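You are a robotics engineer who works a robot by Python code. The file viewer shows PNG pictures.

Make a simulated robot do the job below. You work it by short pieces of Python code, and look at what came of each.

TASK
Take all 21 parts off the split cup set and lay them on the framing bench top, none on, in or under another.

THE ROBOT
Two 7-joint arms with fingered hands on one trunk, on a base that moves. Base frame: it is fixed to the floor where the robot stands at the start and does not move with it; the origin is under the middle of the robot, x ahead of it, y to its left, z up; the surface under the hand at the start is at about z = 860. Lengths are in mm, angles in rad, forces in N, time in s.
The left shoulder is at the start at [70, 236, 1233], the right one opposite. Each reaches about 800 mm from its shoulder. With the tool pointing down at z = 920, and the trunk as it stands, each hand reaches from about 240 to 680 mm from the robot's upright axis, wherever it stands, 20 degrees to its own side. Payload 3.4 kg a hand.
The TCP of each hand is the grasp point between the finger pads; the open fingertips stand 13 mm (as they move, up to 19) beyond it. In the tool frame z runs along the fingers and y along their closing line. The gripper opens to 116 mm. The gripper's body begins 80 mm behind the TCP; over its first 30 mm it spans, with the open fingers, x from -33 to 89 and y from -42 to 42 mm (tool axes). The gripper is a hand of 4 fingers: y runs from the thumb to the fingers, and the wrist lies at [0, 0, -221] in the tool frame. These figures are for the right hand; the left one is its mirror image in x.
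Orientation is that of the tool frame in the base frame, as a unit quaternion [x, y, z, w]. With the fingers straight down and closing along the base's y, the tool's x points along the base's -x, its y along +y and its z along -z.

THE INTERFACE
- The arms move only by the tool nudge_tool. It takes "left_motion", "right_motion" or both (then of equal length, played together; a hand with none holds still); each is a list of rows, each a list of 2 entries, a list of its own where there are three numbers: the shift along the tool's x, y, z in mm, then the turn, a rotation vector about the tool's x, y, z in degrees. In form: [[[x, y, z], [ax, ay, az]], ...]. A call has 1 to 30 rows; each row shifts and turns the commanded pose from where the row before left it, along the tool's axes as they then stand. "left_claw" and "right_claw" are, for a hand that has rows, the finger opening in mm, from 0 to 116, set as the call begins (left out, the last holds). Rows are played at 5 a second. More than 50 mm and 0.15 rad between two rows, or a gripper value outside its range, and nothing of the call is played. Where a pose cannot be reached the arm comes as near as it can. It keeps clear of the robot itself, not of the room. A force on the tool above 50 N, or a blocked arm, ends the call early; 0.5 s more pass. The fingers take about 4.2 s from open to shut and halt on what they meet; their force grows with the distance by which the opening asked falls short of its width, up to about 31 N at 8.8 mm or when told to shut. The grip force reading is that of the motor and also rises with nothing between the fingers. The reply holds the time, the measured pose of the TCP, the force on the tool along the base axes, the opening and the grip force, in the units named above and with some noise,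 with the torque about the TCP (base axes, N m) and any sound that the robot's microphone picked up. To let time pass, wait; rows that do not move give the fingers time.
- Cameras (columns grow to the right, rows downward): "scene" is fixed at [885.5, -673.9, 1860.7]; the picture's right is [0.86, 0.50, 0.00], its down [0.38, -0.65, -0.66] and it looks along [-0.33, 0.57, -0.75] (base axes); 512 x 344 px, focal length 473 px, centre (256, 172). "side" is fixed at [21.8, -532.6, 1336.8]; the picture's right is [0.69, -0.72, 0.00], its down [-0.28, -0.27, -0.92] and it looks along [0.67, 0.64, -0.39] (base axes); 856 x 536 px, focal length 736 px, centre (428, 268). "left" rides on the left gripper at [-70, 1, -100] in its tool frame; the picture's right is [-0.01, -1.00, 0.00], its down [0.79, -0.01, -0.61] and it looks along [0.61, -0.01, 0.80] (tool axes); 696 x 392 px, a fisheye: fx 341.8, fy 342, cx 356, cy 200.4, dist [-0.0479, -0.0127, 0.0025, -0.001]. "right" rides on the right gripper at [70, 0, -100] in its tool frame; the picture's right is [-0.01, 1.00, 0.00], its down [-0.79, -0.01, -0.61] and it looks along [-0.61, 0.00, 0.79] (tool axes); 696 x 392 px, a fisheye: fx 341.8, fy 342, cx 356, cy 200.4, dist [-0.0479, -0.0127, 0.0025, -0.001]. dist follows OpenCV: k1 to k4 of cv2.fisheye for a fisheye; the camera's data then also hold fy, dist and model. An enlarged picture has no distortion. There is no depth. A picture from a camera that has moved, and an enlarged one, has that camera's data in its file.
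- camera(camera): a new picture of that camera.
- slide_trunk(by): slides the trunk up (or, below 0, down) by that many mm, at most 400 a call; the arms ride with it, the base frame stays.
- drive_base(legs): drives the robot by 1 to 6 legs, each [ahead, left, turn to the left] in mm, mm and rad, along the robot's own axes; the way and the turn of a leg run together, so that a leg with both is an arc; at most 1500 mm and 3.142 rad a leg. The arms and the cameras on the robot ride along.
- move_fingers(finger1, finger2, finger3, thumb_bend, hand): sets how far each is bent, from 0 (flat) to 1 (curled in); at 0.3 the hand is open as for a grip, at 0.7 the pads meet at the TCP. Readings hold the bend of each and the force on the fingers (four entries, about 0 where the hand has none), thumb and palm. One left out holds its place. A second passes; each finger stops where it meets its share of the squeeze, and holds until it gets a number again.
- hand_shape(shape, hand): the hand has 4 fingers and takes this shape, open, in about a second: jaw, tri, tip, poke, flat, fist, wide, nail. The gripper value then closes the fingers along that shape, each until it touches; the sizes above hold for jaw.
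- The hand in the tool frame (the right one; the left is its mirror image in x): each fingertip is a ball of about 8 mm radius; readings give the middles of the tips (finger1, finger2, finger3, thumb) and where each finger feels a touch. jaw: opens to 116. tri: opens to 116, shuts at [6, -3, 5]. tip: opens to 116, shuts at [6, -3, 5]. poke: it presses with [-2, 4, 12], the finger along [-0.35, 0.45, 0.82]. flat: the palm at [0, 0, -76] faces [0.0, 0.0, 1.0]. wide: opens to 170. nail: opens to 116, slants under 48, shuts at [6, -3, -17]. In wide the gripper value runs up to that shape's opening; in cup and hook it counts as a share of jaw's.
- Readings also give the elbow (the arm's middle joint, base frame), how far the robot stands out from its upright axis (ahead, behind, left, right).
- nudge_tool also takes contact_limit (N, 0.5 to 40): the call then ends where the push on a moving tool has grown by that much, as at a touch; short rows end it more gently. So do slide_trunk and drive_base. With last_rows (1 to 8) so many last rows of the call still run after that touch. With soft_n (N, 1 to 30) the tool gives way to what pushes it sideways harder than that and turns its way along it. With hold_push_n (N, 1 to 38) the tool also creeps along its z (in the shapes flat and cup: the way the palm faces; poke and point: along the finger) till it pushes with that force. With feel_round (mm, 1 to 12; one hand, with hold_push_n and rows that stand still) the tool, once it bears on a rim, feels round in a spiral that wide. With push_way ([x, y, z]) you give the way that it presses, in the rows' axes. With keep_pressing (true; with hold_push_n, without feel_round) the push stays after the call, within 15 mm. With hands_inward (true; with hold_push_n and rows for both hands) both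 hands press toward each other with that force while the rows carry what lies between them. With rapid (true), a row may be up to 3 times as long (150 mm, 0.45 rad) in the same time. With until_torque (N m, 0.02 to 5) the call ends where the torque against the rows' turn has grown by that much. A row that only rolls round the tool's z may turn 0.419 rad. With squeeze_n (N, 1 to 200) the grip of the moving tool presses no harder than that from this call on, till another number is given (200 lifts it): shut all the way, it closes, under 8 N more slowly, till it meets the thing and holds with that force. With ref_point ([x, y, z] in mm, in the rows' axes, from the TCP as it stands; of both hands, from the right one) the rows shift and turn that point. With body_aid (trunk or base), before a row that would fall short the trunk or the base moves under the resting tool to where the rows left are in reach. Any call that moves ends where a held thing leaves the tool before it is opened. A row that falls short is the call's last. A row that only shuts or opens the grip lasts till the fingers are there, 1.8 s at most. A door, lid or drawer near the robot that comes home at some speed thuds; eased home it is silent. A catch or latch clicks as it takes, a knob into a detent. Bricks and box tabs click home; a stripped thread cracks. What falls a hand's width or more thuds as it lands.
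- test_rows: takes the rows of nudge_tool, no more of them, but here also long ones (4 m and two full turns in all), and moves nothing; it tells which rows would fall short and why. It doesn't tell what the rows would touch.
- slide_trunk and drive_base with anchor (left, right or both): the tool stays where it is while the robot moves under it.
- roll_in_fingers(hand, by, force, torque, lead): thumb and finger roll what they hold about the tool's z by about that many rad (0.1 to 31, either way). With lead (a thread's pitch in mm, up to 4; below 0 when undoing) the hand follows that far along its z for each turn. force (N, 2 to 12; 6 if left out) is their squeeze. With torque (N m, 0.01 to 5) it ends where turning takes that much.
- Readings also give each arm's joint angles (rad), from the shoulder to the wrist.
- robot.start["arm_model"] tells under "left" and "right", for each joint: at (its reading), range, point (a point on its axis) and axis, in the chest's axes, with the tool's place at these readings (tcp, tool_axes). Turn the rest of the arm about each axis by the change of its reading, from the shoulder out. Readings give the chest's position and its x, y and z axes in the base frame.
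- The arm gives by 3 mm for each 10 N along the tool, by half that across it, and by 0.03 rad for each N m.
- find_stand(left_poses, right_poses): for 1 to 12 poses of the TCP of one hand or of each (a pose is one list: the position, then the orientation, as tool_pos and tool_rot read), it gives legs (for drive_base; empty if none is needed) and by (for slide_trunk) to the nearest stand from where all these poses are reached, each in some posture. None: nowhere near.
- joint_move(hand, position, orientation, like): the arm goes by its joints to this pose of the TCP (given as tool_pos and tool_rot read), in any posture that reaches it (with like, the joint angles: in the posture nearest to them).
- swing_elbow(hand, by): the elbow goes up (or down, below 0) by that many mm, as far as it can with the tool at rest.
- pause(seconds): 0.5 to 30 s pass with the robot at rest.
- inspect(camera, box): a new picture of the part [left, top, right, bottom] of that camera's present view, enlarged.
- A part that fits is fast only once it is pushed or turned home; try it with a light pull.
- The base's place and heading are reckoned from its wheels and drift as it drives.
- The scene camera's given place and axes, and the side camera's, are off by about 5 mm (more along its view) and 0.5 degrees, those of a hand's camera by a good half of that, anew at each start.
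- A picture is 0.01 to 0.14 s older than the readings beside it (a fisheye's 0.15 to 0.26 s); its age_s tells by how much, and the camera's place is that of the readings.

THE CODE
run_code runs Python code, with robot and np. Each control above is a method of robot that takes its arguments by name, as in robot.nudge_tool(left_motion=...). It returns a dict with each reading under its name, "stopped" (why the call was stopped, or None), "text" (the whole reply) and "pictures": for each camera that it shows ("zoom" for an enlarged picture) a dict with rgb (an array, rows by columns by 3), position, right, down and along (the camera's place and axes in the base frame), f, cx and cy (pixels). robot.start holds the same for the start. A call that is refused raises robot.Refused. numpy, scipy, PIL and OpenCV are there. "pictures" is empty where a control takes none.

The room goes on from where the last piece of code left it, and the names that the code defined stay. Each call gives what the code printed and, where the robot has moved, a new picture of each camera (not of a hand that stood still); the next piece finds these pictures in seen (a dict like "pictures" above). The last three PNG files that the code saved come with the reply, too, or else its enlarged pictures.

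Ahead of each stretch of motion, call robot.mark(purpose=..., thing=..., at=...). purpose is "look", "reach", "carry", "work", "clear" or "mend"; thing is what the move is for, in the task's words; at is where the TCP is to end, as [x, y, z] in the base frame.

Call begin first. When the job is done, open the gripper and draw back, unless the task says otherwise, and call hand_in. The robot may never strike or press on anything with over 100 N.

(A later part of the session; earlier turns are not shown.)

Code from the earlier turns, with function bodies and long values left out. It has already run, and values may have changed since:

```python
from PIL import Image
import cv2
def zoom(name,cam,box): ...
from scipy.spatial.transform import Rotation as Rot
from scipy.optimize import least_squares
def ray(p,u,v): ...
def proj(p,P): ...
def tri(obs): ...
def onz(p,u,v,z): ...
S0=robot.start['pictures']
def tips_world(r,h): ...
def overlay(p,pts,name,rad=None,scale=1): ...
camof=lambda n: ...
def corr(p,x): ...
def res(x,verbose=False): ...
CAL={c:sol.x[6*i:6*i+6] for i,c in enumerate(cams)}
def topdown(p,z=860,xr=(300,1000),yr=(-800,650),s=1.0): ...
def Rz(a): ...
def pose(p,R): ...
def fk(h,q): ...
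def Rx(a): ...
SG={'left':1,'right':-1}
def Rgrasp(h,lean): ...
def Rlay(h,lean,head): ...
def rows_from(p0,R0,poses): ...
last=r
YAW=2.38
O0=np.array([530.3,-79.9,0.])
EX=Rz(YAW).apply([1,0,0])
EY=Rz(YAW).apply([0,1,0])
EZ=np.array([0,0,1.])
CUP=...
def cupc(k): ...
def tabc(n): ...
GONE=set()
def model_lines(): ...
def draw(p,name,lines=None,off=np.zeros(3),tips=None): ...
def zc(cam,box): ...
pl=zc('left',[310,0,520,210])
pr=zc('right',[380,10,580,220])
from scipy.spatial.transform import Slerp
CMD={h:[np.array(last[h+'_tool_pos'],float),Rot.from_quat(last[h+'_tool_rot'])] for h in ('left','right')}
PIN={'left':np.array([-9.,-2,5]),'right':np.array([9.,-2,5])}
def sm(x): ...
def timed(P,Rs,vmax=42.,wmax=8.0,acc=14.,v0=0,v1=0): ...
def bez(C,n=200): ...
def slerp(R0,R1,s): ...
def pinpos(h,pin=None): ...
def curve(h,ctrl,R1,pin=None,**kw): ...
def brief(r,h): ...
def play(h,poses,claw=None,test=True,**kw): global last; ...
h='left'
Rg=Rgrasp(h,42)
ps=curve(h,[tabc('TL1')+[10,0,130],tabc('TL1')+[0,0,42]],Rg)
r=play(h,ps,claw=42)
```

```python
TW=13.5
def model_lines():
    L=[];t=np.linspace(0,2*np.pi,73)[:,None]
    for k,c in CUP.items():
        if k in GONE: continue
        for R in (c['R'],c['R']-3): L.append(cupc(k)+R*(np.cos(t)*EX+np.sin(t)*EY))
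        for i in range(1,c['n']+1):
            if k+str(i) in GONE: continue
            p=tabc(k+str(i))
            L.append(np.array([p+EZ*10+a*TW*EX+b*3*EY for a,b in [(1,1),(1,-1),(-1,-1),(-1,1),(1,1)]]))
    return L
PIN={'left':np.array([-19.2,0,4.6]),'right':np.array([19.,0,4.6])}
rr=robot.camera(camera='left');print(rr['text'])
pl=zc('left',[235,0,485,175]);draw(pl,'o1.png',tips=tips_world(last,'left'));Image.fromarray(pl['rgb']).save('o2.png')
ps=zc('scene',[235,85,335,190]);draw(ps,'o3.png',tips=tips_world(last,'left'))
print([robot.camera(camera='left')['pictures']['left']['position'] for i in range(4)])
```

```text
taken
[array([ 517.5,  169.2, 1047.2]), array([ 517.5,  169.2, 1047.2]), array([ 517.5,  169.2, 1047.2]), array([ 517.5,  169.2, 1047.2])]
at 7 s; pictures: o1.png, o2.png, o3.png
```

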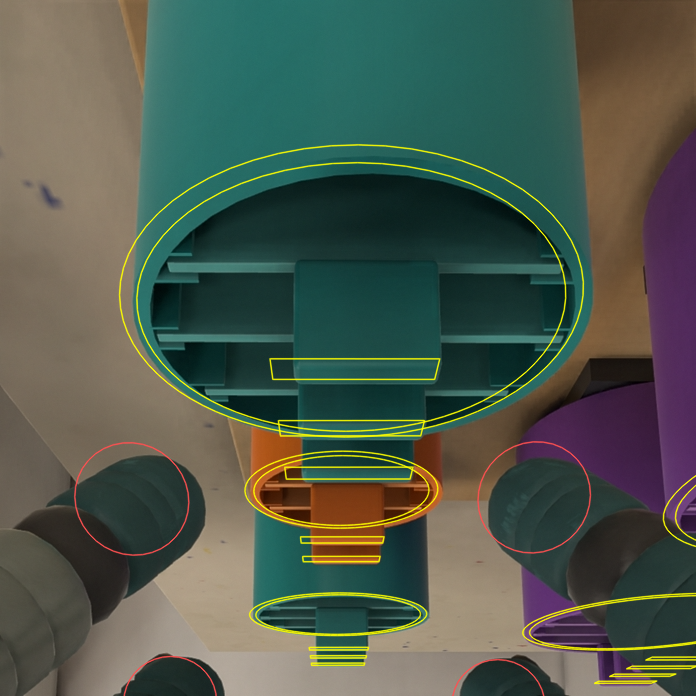

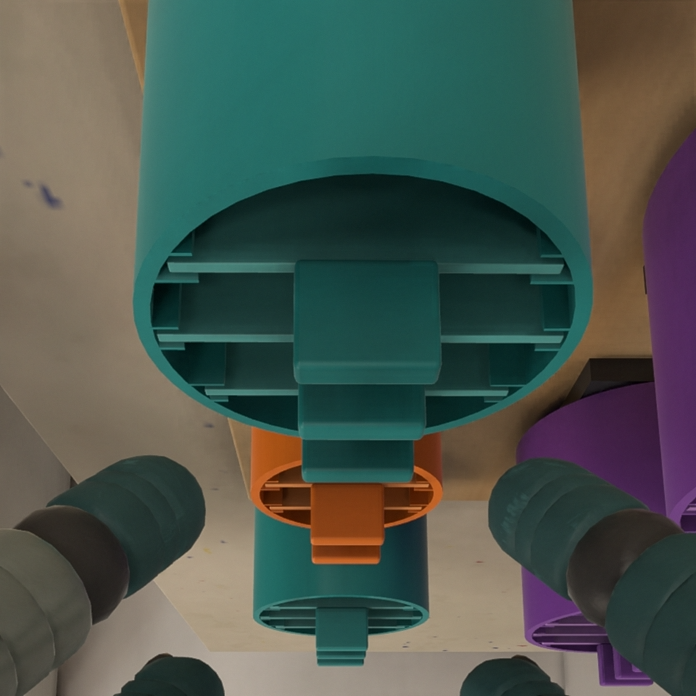

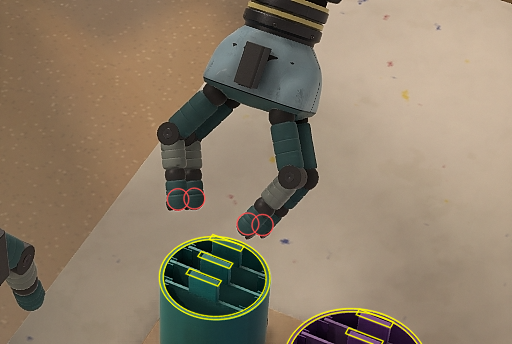

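```python
TW=12
raw=robot.inspect(camera='left',box=[235,0,485,175])['pictures']['zoom']
W=[];U=[]
for n,hw,a,b in [('TL1',33.1,(168,267),(562,268)),('TL2',39.1,(160,338),(563,340)),('TL3',33.1,(206,391),(507,393))]:
    W+=[tabc(n)-10*EZ-hw*EX,tabc(n)-10*EZ+hw*EX];U+=[a,b]
for n,a in [('O1',(348,543)),('O2',(346,561)),('TR1',(341,650)),('TR3',(341,665)),('TL1',(367,373)),('TL2',(362,432)),('TL3',(358,476))]:
    W+=[tabc(n)+10*EZ];U+=[a]
W=np.array(W);U=np.array(U,float)
tt=np.linspace(0,2*np.pi,721)[:,None]
def rim(k): return cupc(k)+CUP[k]['R']*(np.cos(tt)*EX+np.sin(tt)*EY)
def f(x):
    p=corr(raw,x);o=list((proj(p,W)-U).ravel())
    u=proj(p,rim('TL'));o+=[u[:,0].min()-134,u[:,0].max()-593,u[:,1].min()-156]
    u=proj(p,rim('O'));o+=[u[:,0].min()-250,u[:,0].max()-443]
    u=proj(p,rim('TR'));o+=[u[:,0].min()-253,u[:,0].max()-429]
    return np.array(o)
s=least_squares(f,np.zeros(6),loss='soft_l1');print(s.x,f(s.x))
p=corr(raw,s.x);print('cam shift world',p['position']-raw['position'])
print(proj(p,tips_world(last,'left')),proj(raw,tips_world(last,'left')))
draw(p,'o1.png',tips=tips_world(last,'left'))
raw2=robot.inspect(camera='left',box=[215,90,505,280])['pictures']['zoom'];draw(corr(raw2,s.x),'o2.png',tips=tips_world(last,'left'))
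```

```text
[-4.04  1.45 -0.62  0.15  0.16  0.03] [ 2.16 -0.44 -0.82  0.51  0.06 -0.78 -1.89 -1.13  0.92  0.62 -0.08 -0.35 -0.49 -0.81  0.08  0.07  0.87 -0.08 -0.56  0.27  0.27  2.47 -0.08  1.21 -0.15  1.2
 -0.83  0.51 -1.6   0.66 -0.29 -0.2   0.33]
cam shift world [-4.05  0.15  1.53]
[[149.14 504.59]
 [182.96 704.27]
 [507.57 708.39]
 [545.45 504.29]] [[122.67 511.56]
 [161.68 710.51]
 [487.7  714.88]
 [521.75 511.11]]
at 7 s; pictures: o1.png, o2.png
```

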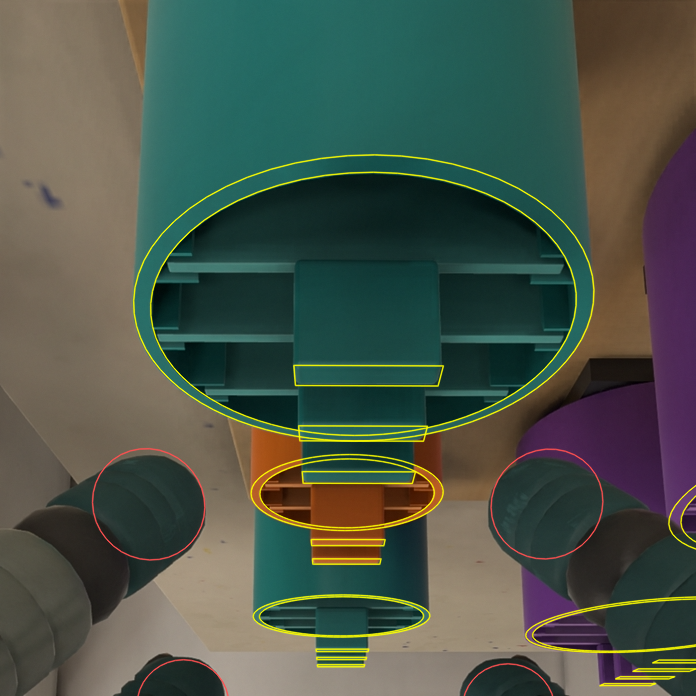

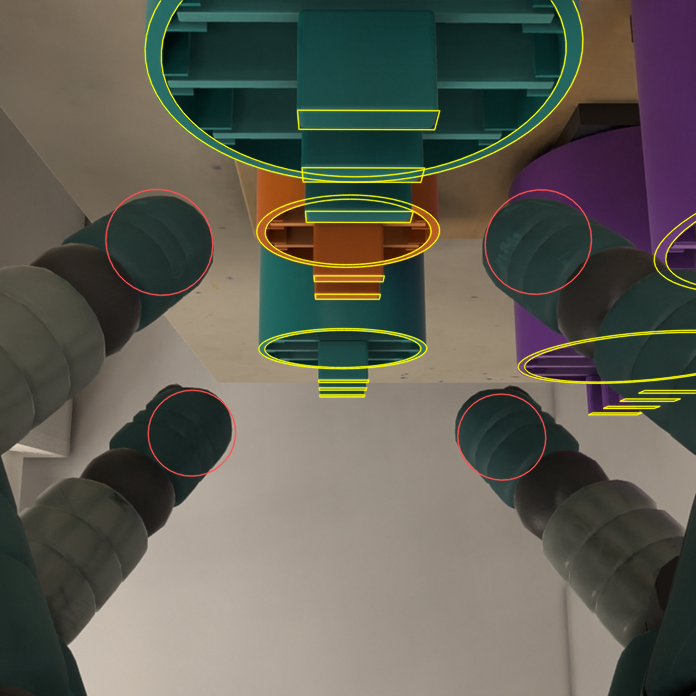

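```python
CAL['left']=np.array([-4.0,1.0,-0.3,0.15,0.16,0.03])
LG=70
Rg=Rgrasp(h,LG);G=tabc('TL1')+2*EZ
ps=curve(h,[G+[0,3,18],G+[0.7,0,0]],Rg,acc=10)
robot.mark(purpose='reach',thing='divider of the left teal cup',at=list(map(float,ps[-1][0])))
r=play(h,ps)
print(tips_world(r,h),G)
pl=zc('left',[235,40,485,215]);draw(pl,'o1.png',tips=tips_world(last,'left'))
ps=zc('scene',[240,120,330,190]);draw(ps,'o3.png',tips=tips_world(last,'left'))
```

```text
8 rows t=9.3 stop=None pos=[524.3, 52.7, 992.6] err=[-1.19 -0.04  1.18] rerr=[ 0.28 -0.07  0.05] F=[0.4, -0.4, -0.4] open=42.2 grip=0.0 ff=[0.0, 0.0, 0.1, 0.0, 0.0, 0.1] q=[0.956, 1.176, -1.349, 1.799, -0.534, 0.84, -0.075] elbow=[267.5, 412.3, 1165.5]
    {"left joints allow a turn about the tool's z of": [3.142, -3.665]}
[[ 494.93   54.5   972.78]
 [ 496.05   40.8  1009.08]
 [ 553.57   44.   1009.44]
 [ 553.42   55.91  972.58]] [524.69  54.98 971.8 ]
at 9 s; pictures: scene, left, side, o1.png, o3.png
```

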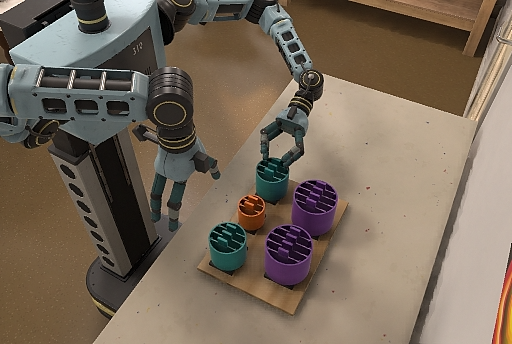

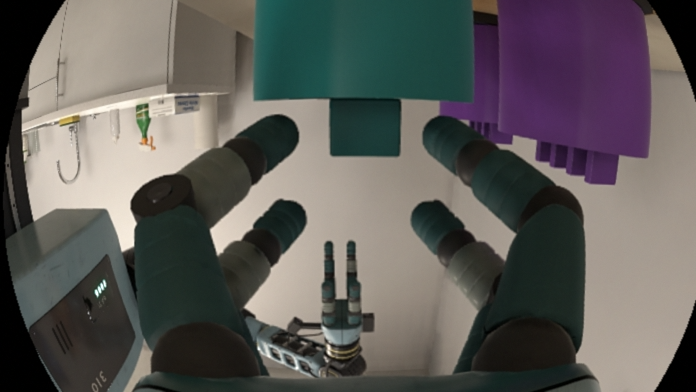

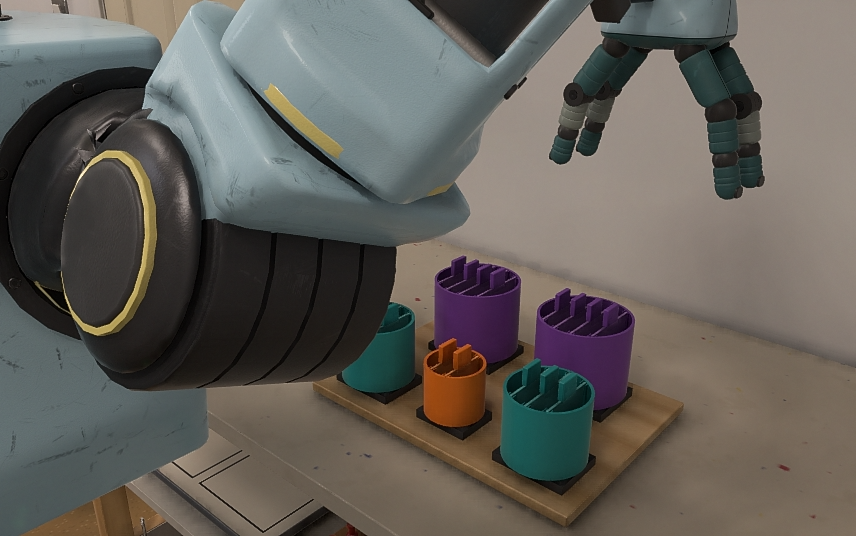

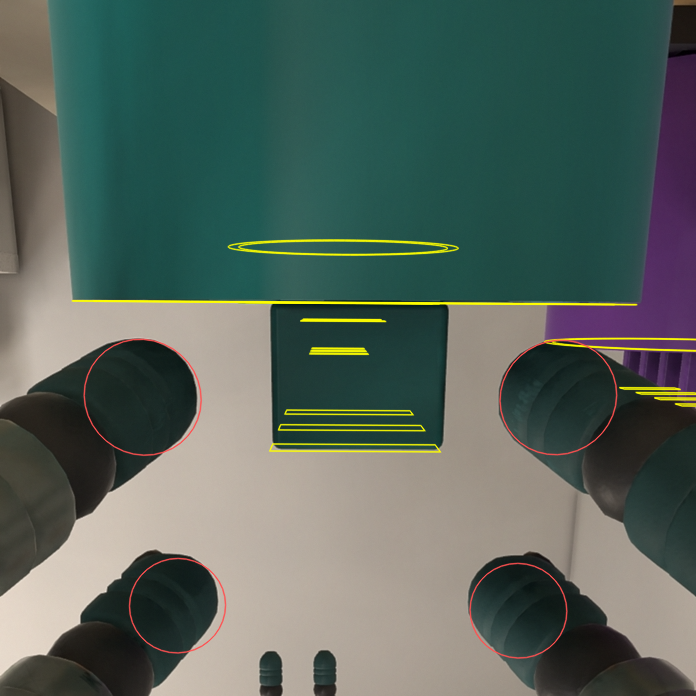

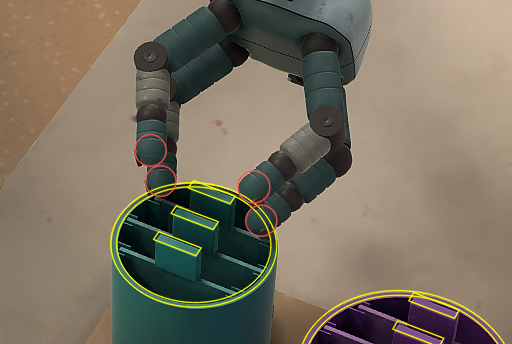

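```python
def still(h,n): return [(CMD[h][0].copy(),CMD[h][1])]*n
r=play(h,still(h,1),claw=14,squeeze_n=20,test=False)
print(r['text'])
print(tips_world(r,h),G)
pl=zc('left',[235,40,485,215]);draw(pl,'o1.png',tips=tips_world(last,'left'))
ps=zc('scene',[245,135,305,180]);Image.fromarray(ps['rgb']).save('o3.png')
```

```text
1 rows t=10.3 stop=None pos=[524.3, 52.4, 992.7] err=[-1.19 -0.34  1.28] rerr=[ 0.28 -0.07  0.05] F=[0.2, -0.1, 0.3] open=20.9 grip=20.4 ff=[17.4, 0.1, 0.1, 0.1, 17.9, 0.0] q=[0.956, 1.176, -1.349, 1.799, -0.534, 0.84, -0.073] elbow=[267.5, 412.3, 1165.5]
    {'left_mean force': [0.25, -0.3, -0.16], 'left_touch': [[-18.8, 12.1, 4.4], None, None, [-17.7, -13.2, 4.7]], 'right_mean force': [-0.11, 0.1, -0.06], "left joints allow a turn about the tool's z of": [3.142, -3.665]}
time_s: 10.3
left_tool_pos: [524.3, 52.4, 992.7]
left_tool_rot: [0.592, -0.568, 0.413, 0.395]
left_contact_force: [0.2, -0.1, 0.3]
left_mean force: [0.25, -0.3, -0.16]
left_ft_torque: [-0.05, -0.03, 0.01]
left_opening: 20.9
left_grasp_force: 20.4
left_shape: tip
left_bend: [0.64, 0.72, 0.73, 0.62]
left_finger forces: [17.4, 0.1, 0.1, 0.1, 17.9, 0.0]
left_fingertips: [[-18.8, 16.5, 3.9], [18.8, 5.2, -0.8], [18.8, -5.3, -1.3], [-19.5, -17.1, 3.3]]
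left_touch: [[-18.8, 12.1, 4.4], -, -, [-17.7, -13.2, 4.7]]
left_joint angles: [0.956, 1.176, -1.349, 1.799, -0.534, 0.84, -0.073]
left_elbow: [267.5, 412.3, 1165.5]
right_tool_pos: [518.5, -281.1, 1201.2]
right_tool_rot: [0.002, 1.0, 0.0, -0.001]
right_contact_force: [-0.7, -1.1, -0.2]
right_mean force: [-0.11, 0.1, -0.06]
right_ft_torque: [0.01, 0.02, 0.03]
right_opening: 115.8
right_grasp_force: 0.0
right_shape: jaw
right_bend: [0.3, 0.3, 0.3, 0.3]
right_finger forces: [0.0, 0.0, 0.1, 0.1, 0.0, 0.0]
right_fingertips: [[18.3, 66.6, 4.6], [-19.3, 65.7, 4.4], [-19.3, -66.5, 4.9], [18.8, -66.0, 4.3]]
right_joint angles: [-0.361, 2.534, 0.616, 1.78, -0.703, 1.429, 2.201]
right_elbow: [256.7, -444.2, 1442.0]
left joints allow a turn about the tool's z of: [3.142, -3.665]
trunk travel left (down, up): [-740.0, 200.0]
robot x, y, heading: [84.0, -64.1, -0.001]
stands out: [496.0, 263.0, 546.0, 455.0]
chest position: [86.9, -64.0, 1233.6]
chest axes: [[1.0, -0.0025, -0.0024], [0.0025, 1.0, -0.0004], [0.0024, 0.0004, 1.0]]
[[ 507.72   54.56  973.69]
 [ 519.32   46.42 1010.6 ]
 [ 529.79   47.33 1010.79]
 [ 541.26   56.79  973.29]] [524.69  54.98 971.8 ]
at 10 s; pictures: scene, left, side, o1.png, o3.png
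```

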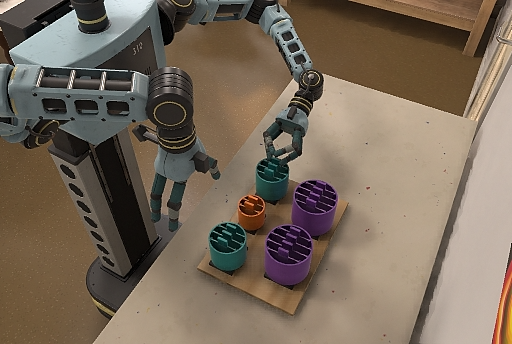

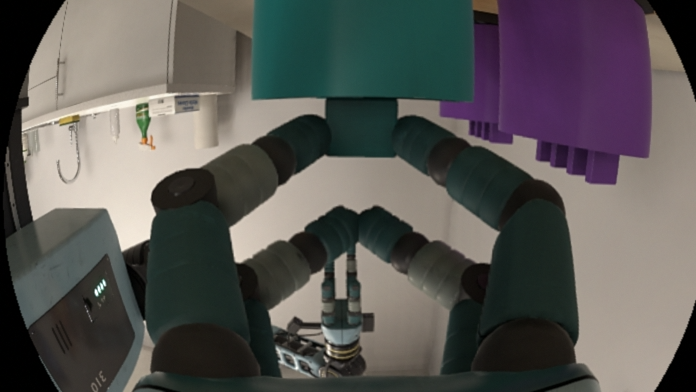

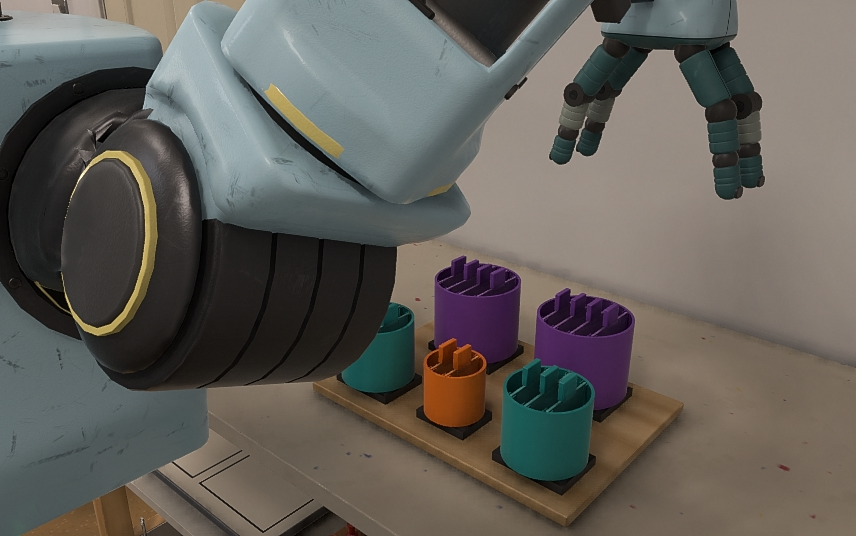

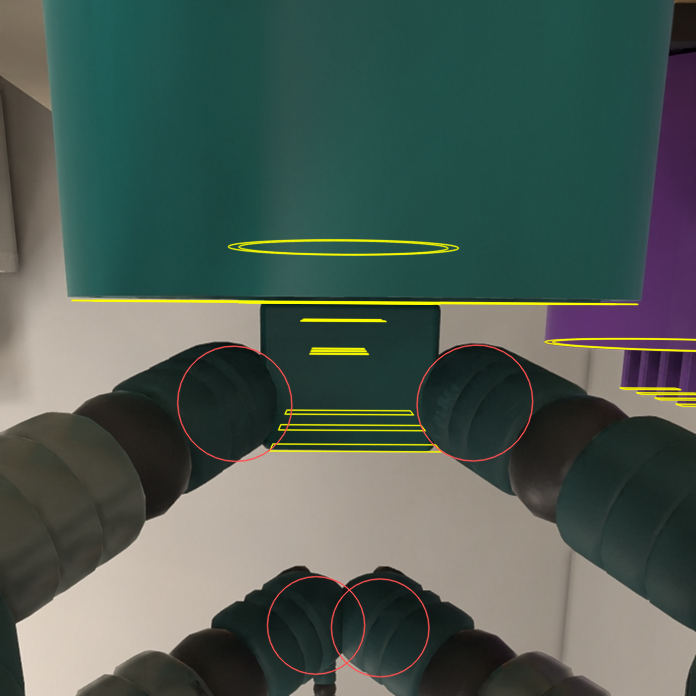

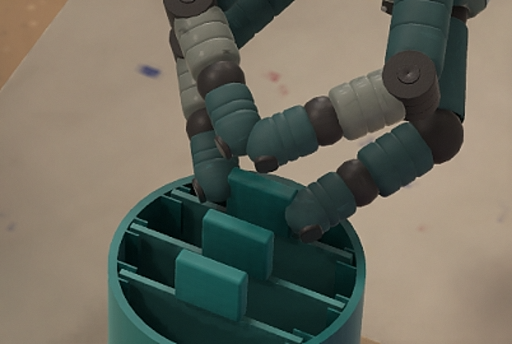

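```python
p0,R0=CMD[h]
robot.mark(purpose='work',thing='divider of the left teal cup',at=list(map(float,p0+[0,0,86])))
r=play(h,[(p0+[0,-dy,dz],R0) for dy,dz in [(0.5,2),(0.8,6),(0.8,11),(0.8,16),(0.8,21),(0.8,26)]],contact_limit=15)
print(r['left_fingertips'])
ps=zc('scene',[235,120,325,210]);draw(ps,'o3.png')
```

```text
6 rows t=12.0 stop=None pos=[524.4, 52.3, 1016.0] err=[-1.09  0.36 -1.42] rerr=[ 0.24 -0.12 -0.01] F=[1.4, -0.2, -2.0] open=20.4 grip=20.2 ff=[18.4, 0.0, 0.1, 0.0, 18.7, 0.0] q=[0.998, 1.206, -1.333, 1.852, -0.55, 0.841, -0.002] elbow=[261.9, 415.5, 1171.0]
    {'left_touch': [[-18.2, 12.3, 4.3], None, None, [-19.0, -12.0, 2.8]], "left joints allow a turn about the tool's z of": [3.316, -3.491]}
[[-18.8, 16.5, 3.9], [18.8, 5.1, -0.3], [18.9, -5.7, 0.2], [-19.5, -17.1, 3.3]]
at 12 s; pictures: scene, left, side, o3.png
```

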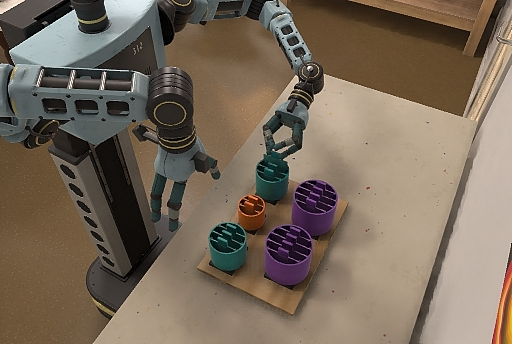

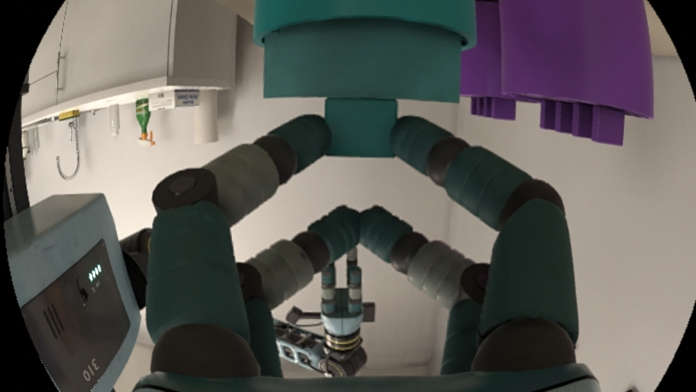

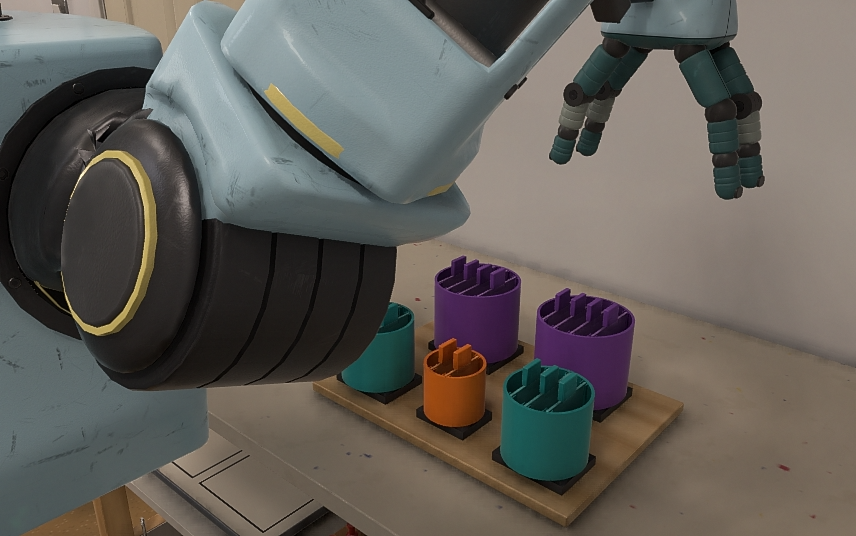

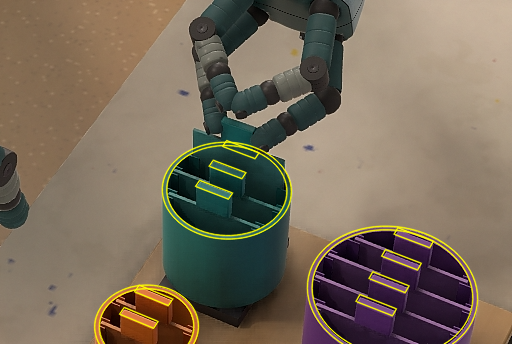

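```python
ZB=860.
def B(u,v,z=0): return O0+EX*u+EY*v+EZ*z
def carry_poses(h,zclear,T,R1,rise=30,drop=70,vpull=22,vend=10,pin=None):
    pin=PIN[h] if pin is None else pin
    p=pinpos(h,pin);R0=CMD[h][1];top=np.array([p[0],p[1],zclear])
    A=np.linspace(p,top,60)[:-1]
    d=(T-top)*[1,1,0]
    C=bez([top,top+EZ*rise,top+d*0.45+EZ*rise*0.3,T+EZ*drop-d*0.02,T],240)
    L=np.r_[0,np.cumsum(np.linalg.norm(np.diff(C,axis=0),axis=1))];s=np.clip((L-2)/(L[-1]-22),0,1)
    s=0.6*s+0.4*sm(s)
    Q=np.vstack([A,C]);Rs=slerp(R0,R1,np.r_[np.zeros(len(A)),s])
    v=np.r_[np.full(len(A),vpull),np.where(L[-1]-L<14,vend,42.)]
    return timed(Q-Rs.apply(pin),Rs,vmax=v)
LAY={'TL1':(-90,505),'TL2':(8,505),'TL3':(104,505),'PL1':(-88,372),'PL2':(24,372),'PL3':(143,372),'PL4':(-92,240)}
T=B(*LAY['TL1'],ZB+14.5);Rl=Rlay(h,7,0)
ps=carry_poses(h,G[2]+84,T+22*EZ,Rl,vend=42)
for p,R in ps: print(p+R.apply(PIN[h]),np.degrees((R*Rl.inv()).magnitude()).round(1))
robot.mark(purpose='carry',thing='divider of the left teal cup',at=list(map(float,T-Rl.apply(PIN[h]))))
r=play(h,ps);GONE.add('TL1')
ps=zc('scene',[255,60,355,140]);draw(ps,'o3.png',tips=tips_world(last,'left'))
```

```text
[ 525.39   54.18 1004.2 ] 77.0
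[ 525.39   54.18 1022.56] 77.0
[ 525.39   54.18 1043.58] 77.0
[ 523.65   60.21 1063.38] 76.0
[ 514.07   93.35 1066.75] 71.3
[ 502.44  133.61 1061.45] 64.2
[ 491.71  170.75 1052.86] 56.6
[ 481.96  204.49 1042.83] 48.9
[ 472.73  236.4  1031.58] 41.3
[ 463.76  267.46 1018.96] 33.6
[ 454.8   298.47 1004.57] 26.0
[445.62 330.21 987.57] 18.4
[436.3  362.48 966.99] 11.0
[427.75 392.06 942.99] 4.7
[422.04 411.82 919.81] 0.6
[419.75 419.73 902.77] 0.0
[419.41 420.93 896.5 ] 0.0
17 rows t=16.0 stop=None pos=[416.4, 401.1, 897.9] err=[-3.82 -0.23 -0.83] rerr=[-0.35 -0.17  0.21] F=[-0.3, -0.4, -0.1] open=18.2 grip=15.2 ff=[15.8, 0.0, 0.1, 0.0, 15.8, 0.0] q=[1.014, 1.723, -1.44, 2.047, -1.815, 1.206, 0.45] elbow=[150.1, 445.8, 1245.5]
    {'left_touch': [[-18.9, 11.6, 3.6], None, None, [-19.0, -11.4, 3.7]], "left joints allow a turn about the tool's z of": [3.316, -2.443]}
at 16 s; pictures: scene, left, side, o3.png
```

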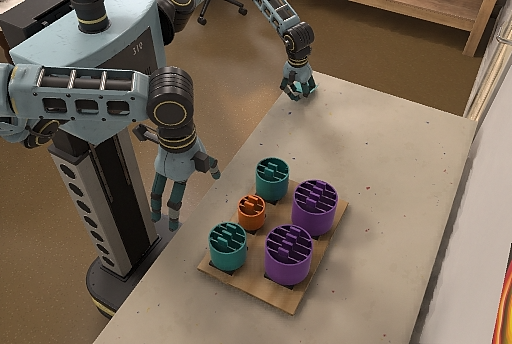

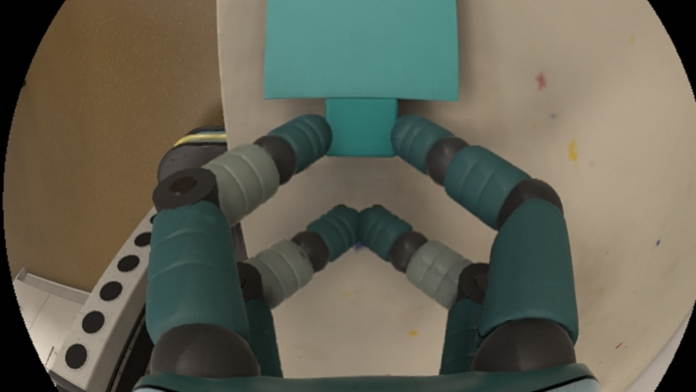

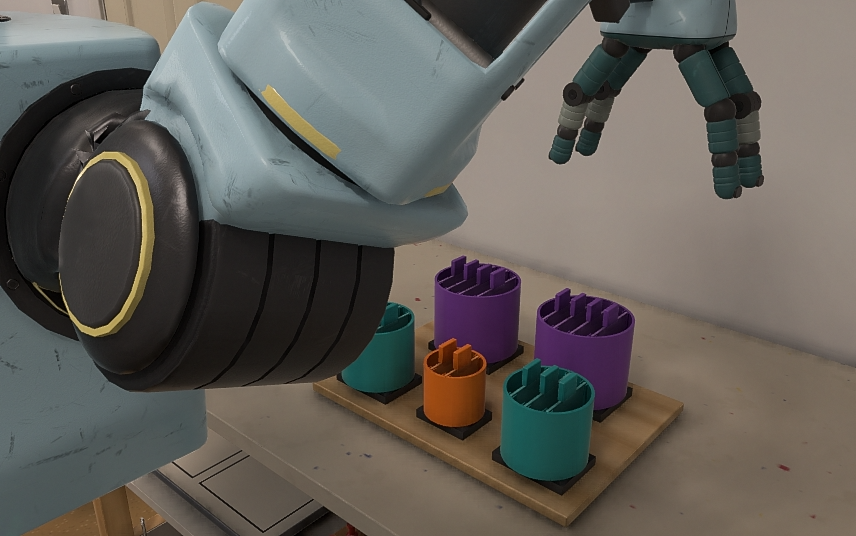

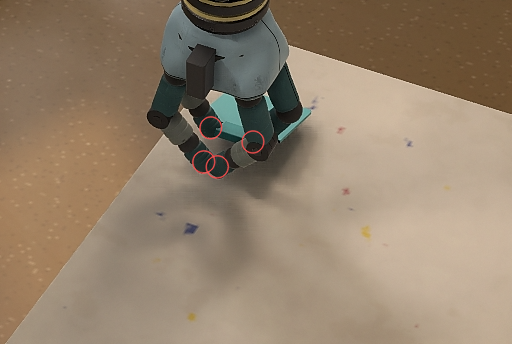

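```python
p0,R0=CMD[h]
r=play(h,[(p0+[dx,0,-dz],R0) for dx,dz in [(2,4.5),(4,9),(5,12.5),(5,15),(5,17),(5,19),(5,20.5),(5,22)]],contact_limit=4)
print(tips_world(r,h))
ps=zc('scene',[270,70,335,120]);Image.fromarray(ps['rgb']).save('o3.png')
```

```text
8 rows t=18.1 stop=None pos=[423.3, 401.5, 876.8] err=[-1.92  0.17  0.07] rerr=[-0.35 -0.17  0.21] F=[0.0, -0.4, 0.3] open=18.4 grip=15.9 ff=[14.9, 0.0, 0.0, 0.0, 14.9, 0.0] q=[0.986, 1.665, -1.461, 1.991, -1.845, 1.164, 0.463] elbow=[158.5, 444.8, 1234.6]
    {'left_touch': [[-19.3, 12.3, 4.6], None, None, [-18.9, -11.5, 4.0]], "left joints allow a turn about the tool's z of": [3.316, -2.443]}
[[405.96 419.86 875.06]
 [418.56 382.44 875.1 ]
 [429.85 383.03 874.43]
 [440.24 421.06 874.7 ]]
at 18 s; pictures: scene, left, side, o3.png
```

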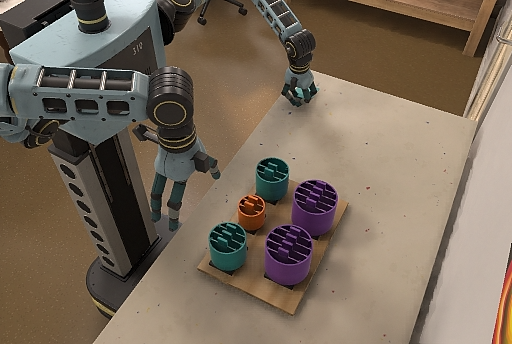

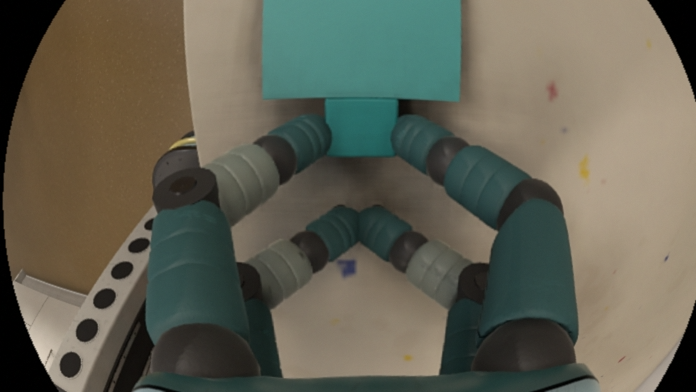

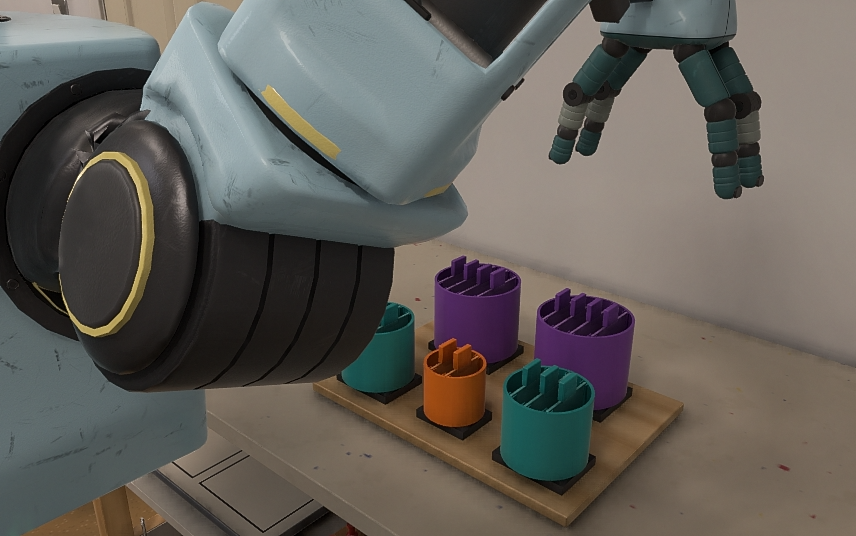

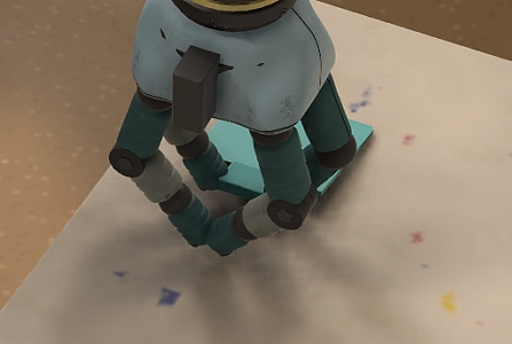

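```python
PIN={'left':np.array([-19.2,0,4.2]),'right':np.array([19.,0,4.2])}
NAME={'TL':'left teal cup','TR':'right teal cup','O':'orange cup','PL':'left purple cup','PR':'right purple cup'}
fl=lambda p:list(map(float,p))
def release(h,n):
    robot.mark(purpose='clear',thing='divider of the '+NAME[n[:-1]],at=fl(CMD[h][0]))
    return play(h,still(h,1),claw=42,test=False)
def reach_poses(h,n,off=(0,0,0),lean=None):
    G=tabc(n)+1.5*EZ+np.array(off);R1=Rgrasp(h,LG if lean is None else lean);p=pinpos(h);out=EY*SG[h]
    C=bez([p,p+EZ*75,(p+G)/2*[1,1,0]+EZ*(G[2]+25)+out*25,G+out*45+EZ*40,G],240)
    L=np.r_[0,np.cumsum(np.linalg.norm(np.diff(C,axis=0),axis=1))];s=np.clip((L-5)/(L[-1]-25),0,1);s=0.6*s+0.4*sm(s)
    Rs=slerp(CMD[h][1],R1,s)
    return timed(C-Rs.apply(PIN[h]),Rs,vmax=np.where(L[-1]-L<10,10,42.))
def reach(h,n,off=(0,0,0),lean=None):
    ps=reach_poses(h,n,off,lean)
    robot.mark(purpose='reach',thing='divider of the '+NAME[n[:-1]],at=fl(ps[-1][0]))
    r=play(h,ps);t=tips_world(r,h);print('pinch-tab',Rz(-YAW).apply(np.array(r[h+'_tool_pos'])+Rot.from_quat(r[h+'_tool_rot']).apply(PIN[h])-tabc(n)))
    return r
r=release(h,'TL1');Image.fromarray(r['pictures']['left']['rgb']).save('o2.png')
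r=reach(h,'TL2',(1.5,0,0))
pl=zc('left',[235,40,485,215]);draw(pl,'o1.png',tips=tips_world(last,'left'))
ps=zc('scene',[230,70,380,200]);draw(ps,'o3.png',tips=tips_world(last,'left'))
```

```text
1 rows t=19.6 stop=None pos=[423.3, 401.3, 876.8] err=[-1.92 -0.03  0.07] rerr=[-0.35 -0.17  0.21] F=[0.5, 0.0, 1.2] open=42.8 grip=0.1 ff=[0.1, 0.0, 0.1, 0.2, 0.0, 0.1] q=[0.984, 1.665, -1.461, 1.991, -1.845, 1.164, 0.463] elbow=[158.5, 444.8, 1234.6]
    {'left_mean force': [-0.14, 0.07, -0.12], 'right_mean force': [0.13, 0.13, -0.08], "left joints allow a turn about the tool's z of": [3.316, -2.443]}
Traceback (most recent call last):
  File "code23", line 19, in <module>
    r=release(h,'TL1');Image.fromarray(r['pictures']['left']['rgb']).save('o2.png')
                                       ~~~~~~~~~~~~~^^^^^^^^
KeyError: 'left'
at 20 s; pictures: scene, left, side
```

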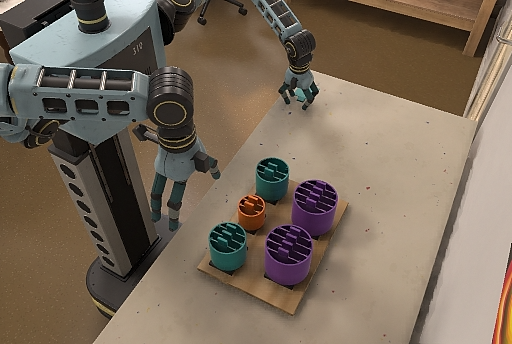

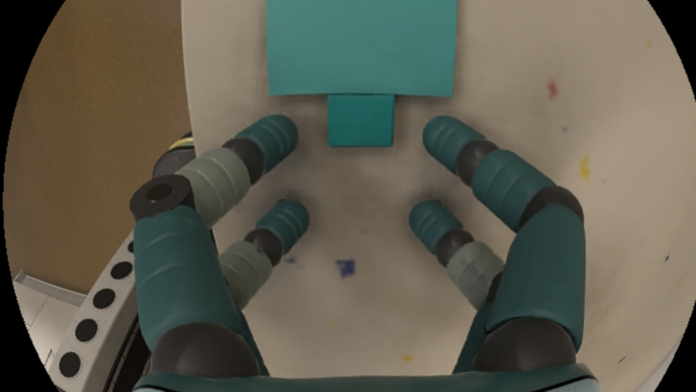

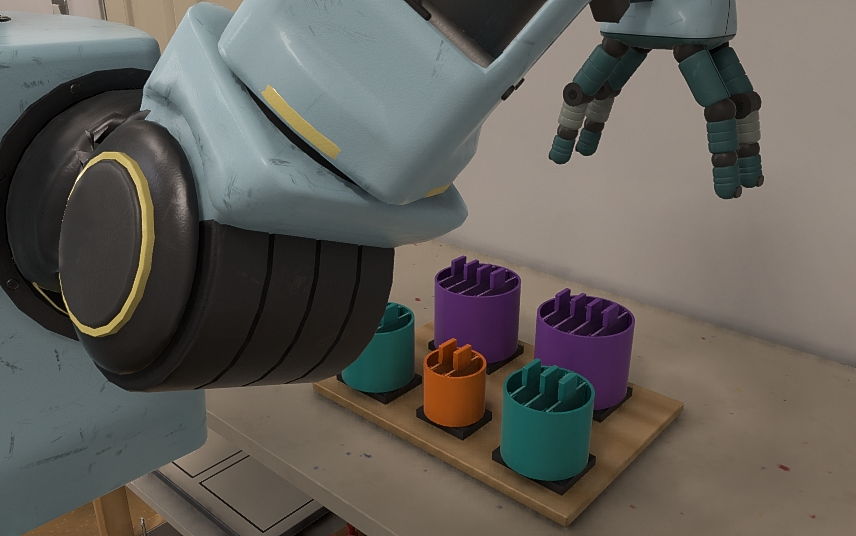

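```python
for p,R in reach_poses(h,'TL2'): print(p+R.apply(PIN[h]),p+R.apply([-89,0,-95]))
r=reach(h,'TL2',(1.5,0,0))
pl=zc('left',[235,40,485,215]);draw(pl,'o1.png',tips=tips_world(last,'left'))
ps=zc('scene',[230,70,380,200]);draw(ps,'o3.png',tips=tips_world(last,'left'))
```

```text
[424.55 420.4  881.4 ] [422.16 477.85 988.2 ]
[426.43 414.02 899.1 ] [ 423.86  475.73 1003.49]
[432.53 393.22 922.28] [ 429.62  463.14 1021.35]
[442.09 360.43 942.88] [ 438.71  441.75 1032.82]
[452.21 325.49 957.88] [ 448.35  418.14 1036.06]
[461.87 291.79 968.78] [ 457.62  394.14 1033.73]
[471.27 258.64 977.14] [ 466.69  368.81 1027.68]
[480.61 225.24 983.65] [ 475.79  341.21 1018.84]
[490.1  190.67 988.51] [ 485.13  310.34 1007.73]
[499.98 153.7  991.57] [494.94 274.85 994.45]
[510.38 112.78 991.84] [505.38 233.25 978.6 ]
[519.16  74.8  987.69] [514.23 193.26 962.07]
[523.74  50.66 980.7 ] [518.88 167.65 949.04]
[525.17  39.83 975.  ] [520.31 156.82 943.34]
[525.52  35.   971.3 ] [520.66 151.99 939.64]
15 rows t=23.1 stop=None pos=[523.7, 32.7, 990.4] err=[-3.43  0.32 -0.38] rerr=[ 0.04 -0.1   0.16] F=[-0.4, -0.8, -0.1] open=42.9 grip=0.1 ff=[0.0, 0.1, 0.1, 0.1, 0.1, 0.0] q=[0.993, 1.14, -1.391, 1.819, -0.548, 0.782, -0.047] elbow=[274.2, 406.0, 1161.6]
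    {"left joints allow a turn about the tool's z of": [3.142, -3.665]}
pinch-tab [-1.89  0.41  1.12]
at 23 s; pictures: scene, left, side, o1.png, o3.png
```

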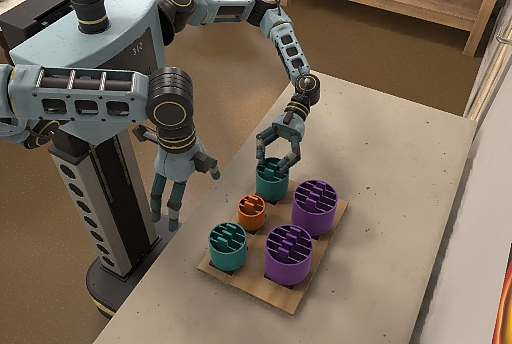

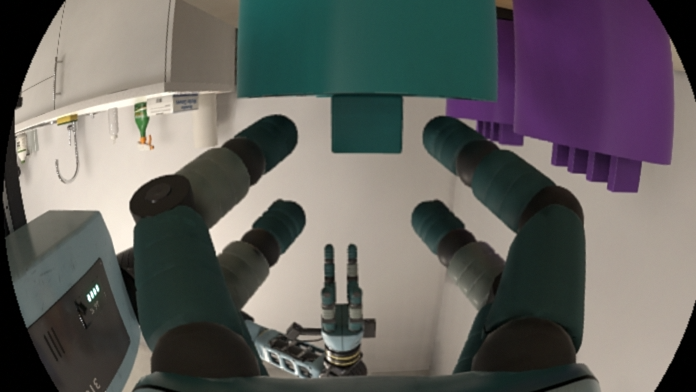

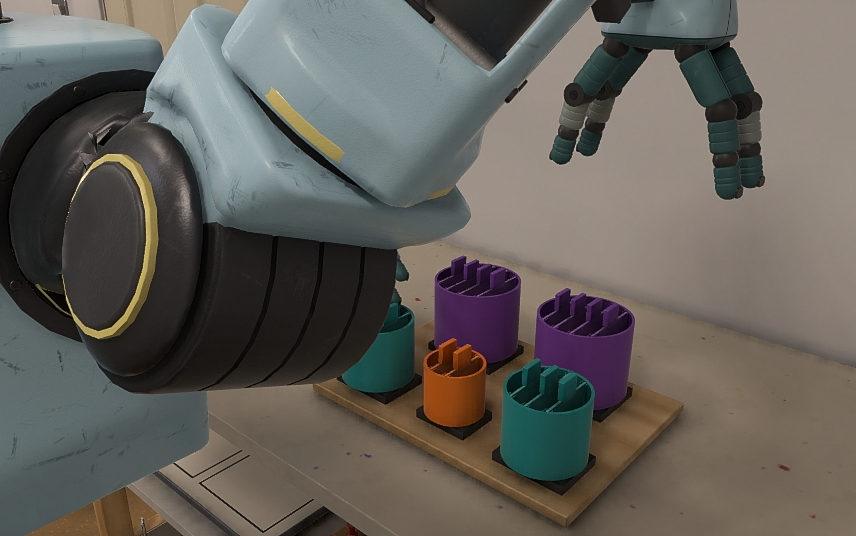

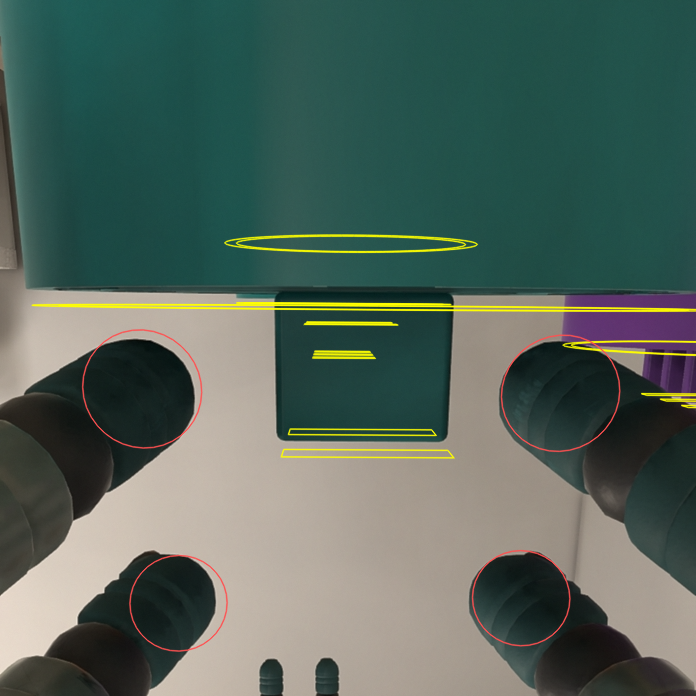

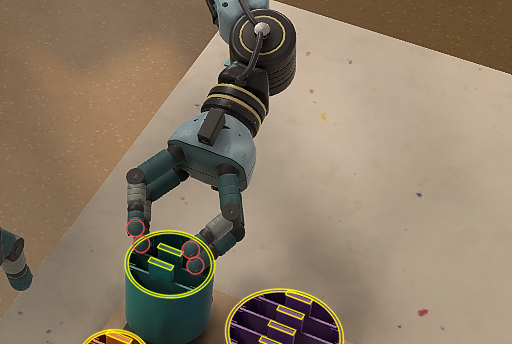

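```python
raw=robot.inspect(camera='left',box=[215,40,515,215])['pictures']['zoom'];print(raw['position'],raw['age_s'],seen['left']['position'],pl['position'])
pl=corr(raw,CAL['left']);print(pl['position']);draw(pl,'o1.png',tips=tips_world(last,'left'))
c0=S0['left'];Rc=np.stack([c0['right'],c0['down'],c0['along']],1)
MNT={}
for hh in ('left','right'):
    c0=S0[hh];Rc=Rot.from_matrix(np.stack([c0['right'],c0['down'],c0['along']],1));Rt=Rot.from_quat(robot.start[hh+'_tool_rot'])
    MNT[hh]=(Rt.inv().apply(c0['position']-np.array(robot.start[hh+'_tool_pos'])),Rt.inv()*Rc)
def tool_from_cam(hh,c):
    Rc=Rot.from_matrix(np.stack([c['right'],c['down'],c['along']],1));Rt=Rc*MNT[hh][1].inv();return c['position']-Rt.apply(MNT[hh][0]),Rt
print(tool_from_cam('left',raw)[0],CMD['left'][0])
```

```text
[519.5 149.7 958.3] 0.223 [519.5 149.7 958.3] [515.48 150.1  959.19]
[515.48 150.1  959.19]
[524.53  32.92 991.8 ] [527.13  32.38 990.78]
at 23 s; pictures: o1.png
```

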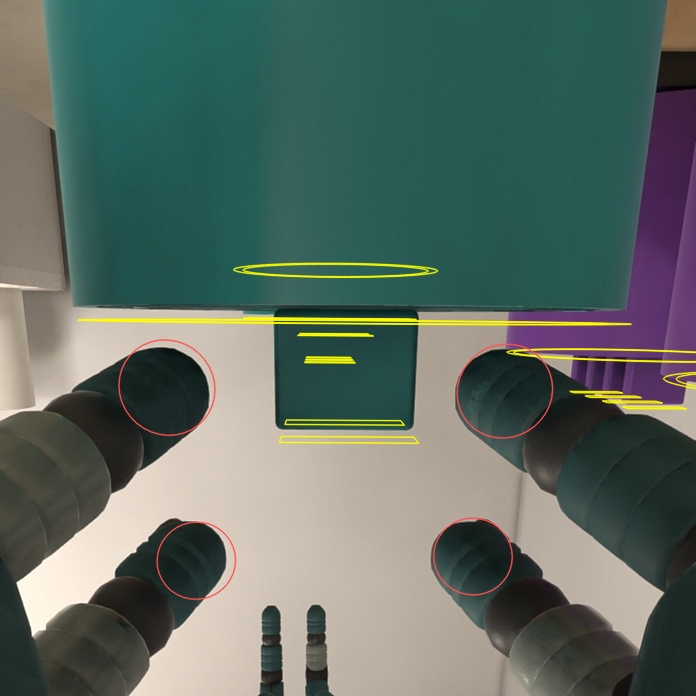

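```python
CMD['left'][0]=CMD['left'][0]+np.array([-2.6,0.3,0.9])
def pinch(h,shift=None):
    p0,R0=CMD[h]
    ps=still(h,1) if shift is None else [(p0+np.array(shift),R0)]*4
    r=play(h,ps,claw=14,squeeze_n=20,test=False);ff=r[h+'_finger forces']
    print('   tips',r[h+'_fingertips'])
    return ff[0]>8 and ff[4]>8 and r[h+'_fingertips'][0][1]-r[h+'_fingertips'][3][1]>30
def carry(h,n,head=0,lean=6,zp=13.5):
    T=B(*LAY[n][:2],ZB+zp);Rl=Rlay(h,lean,head);H=CUP[n[:-1]]['z']-885
    ps=carry_poses(h,pinpos(h)[2]+H+9,T,Rl,vpull=18,vend=8)
    robot.mark(purpose='carry',thing='divider of the '+NAME[n[:-1]],at=fl(ps[-1][0]))
    r=play(h,ps);ff=r[h+'_finger forces']
    ok=r['stopped'] is None and ff[0]>5 and ff[4]>5
    if ok: GONE.add(n)
    return ok
ok=pinch(h,[1.5,0,-1.0])
Image.fromarray(robot.camera(camera='left')['pictures']['left']['rgb']).save('o2.png')
if ok: print(carry(h,'TL2'))
ps=zc('scene',[230,70,380,200]);draw(ps,'o3.png')
```

```text
4 rows t=24.1 stop=None pos=[525.7, 32.3, 988.9] err=[-0.33 -0.38 -1.78] rerr=[ 0.17 -0.06 -0.06] F=[0.9, -1.2, -0.1] open=20.7 grip=20.1 ff=[17.7, 0.0, 0.0, 0.1, 18.0, 0.1] q=[0.991, 1.133, -1.391, 1.812, -0.548, 0.784, -0.049] elbow=[275.0, 406.0, 1158.5]
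    {'left_mean force': [0.49, -0.19, -0.18], 'left_touch': [[-19.1, 11.9, 3.3], None, None, [-19.0, -12.0, 2.5]], 'right_mean force': [0.02, 0.15, 0.08], "left joints allow a turn about the tool's z of": [3.142, -3.665]}
   tips [[-19.5, 17.1, 4.6], [19.7, 5.4, -0.5], [19.6, -5.2, -1.3], [-19.3, -16.9, 3.3]]
20 rows t=28.6 stop=None pos=[520.1, 406.8, 874.2] err=[ 1.97  1.32 -1.47] rerr=[-0.16 -0.13  0.05] F=[-0.5, -0.5, -0.6] open=18.1 grip=15.0 ff=[14.6, 0.0, 0.0, 0.0, 14.6, 0.0] q=[1.194, 1.358, -1.552, 1.613, -1.773, 1.255, 0.351] elbow=[236.0, 434.2, 1201.9]
    {'left_touch': [[-19.5, 12.7, 4.0], None, None, [-19.6, -11.1, 3.6]], "left joints allow a turn about the tool's z of": [3.316, -2.618]}
True
at 29 s; pictures: scene, left, side, o2.png, o3.png
```

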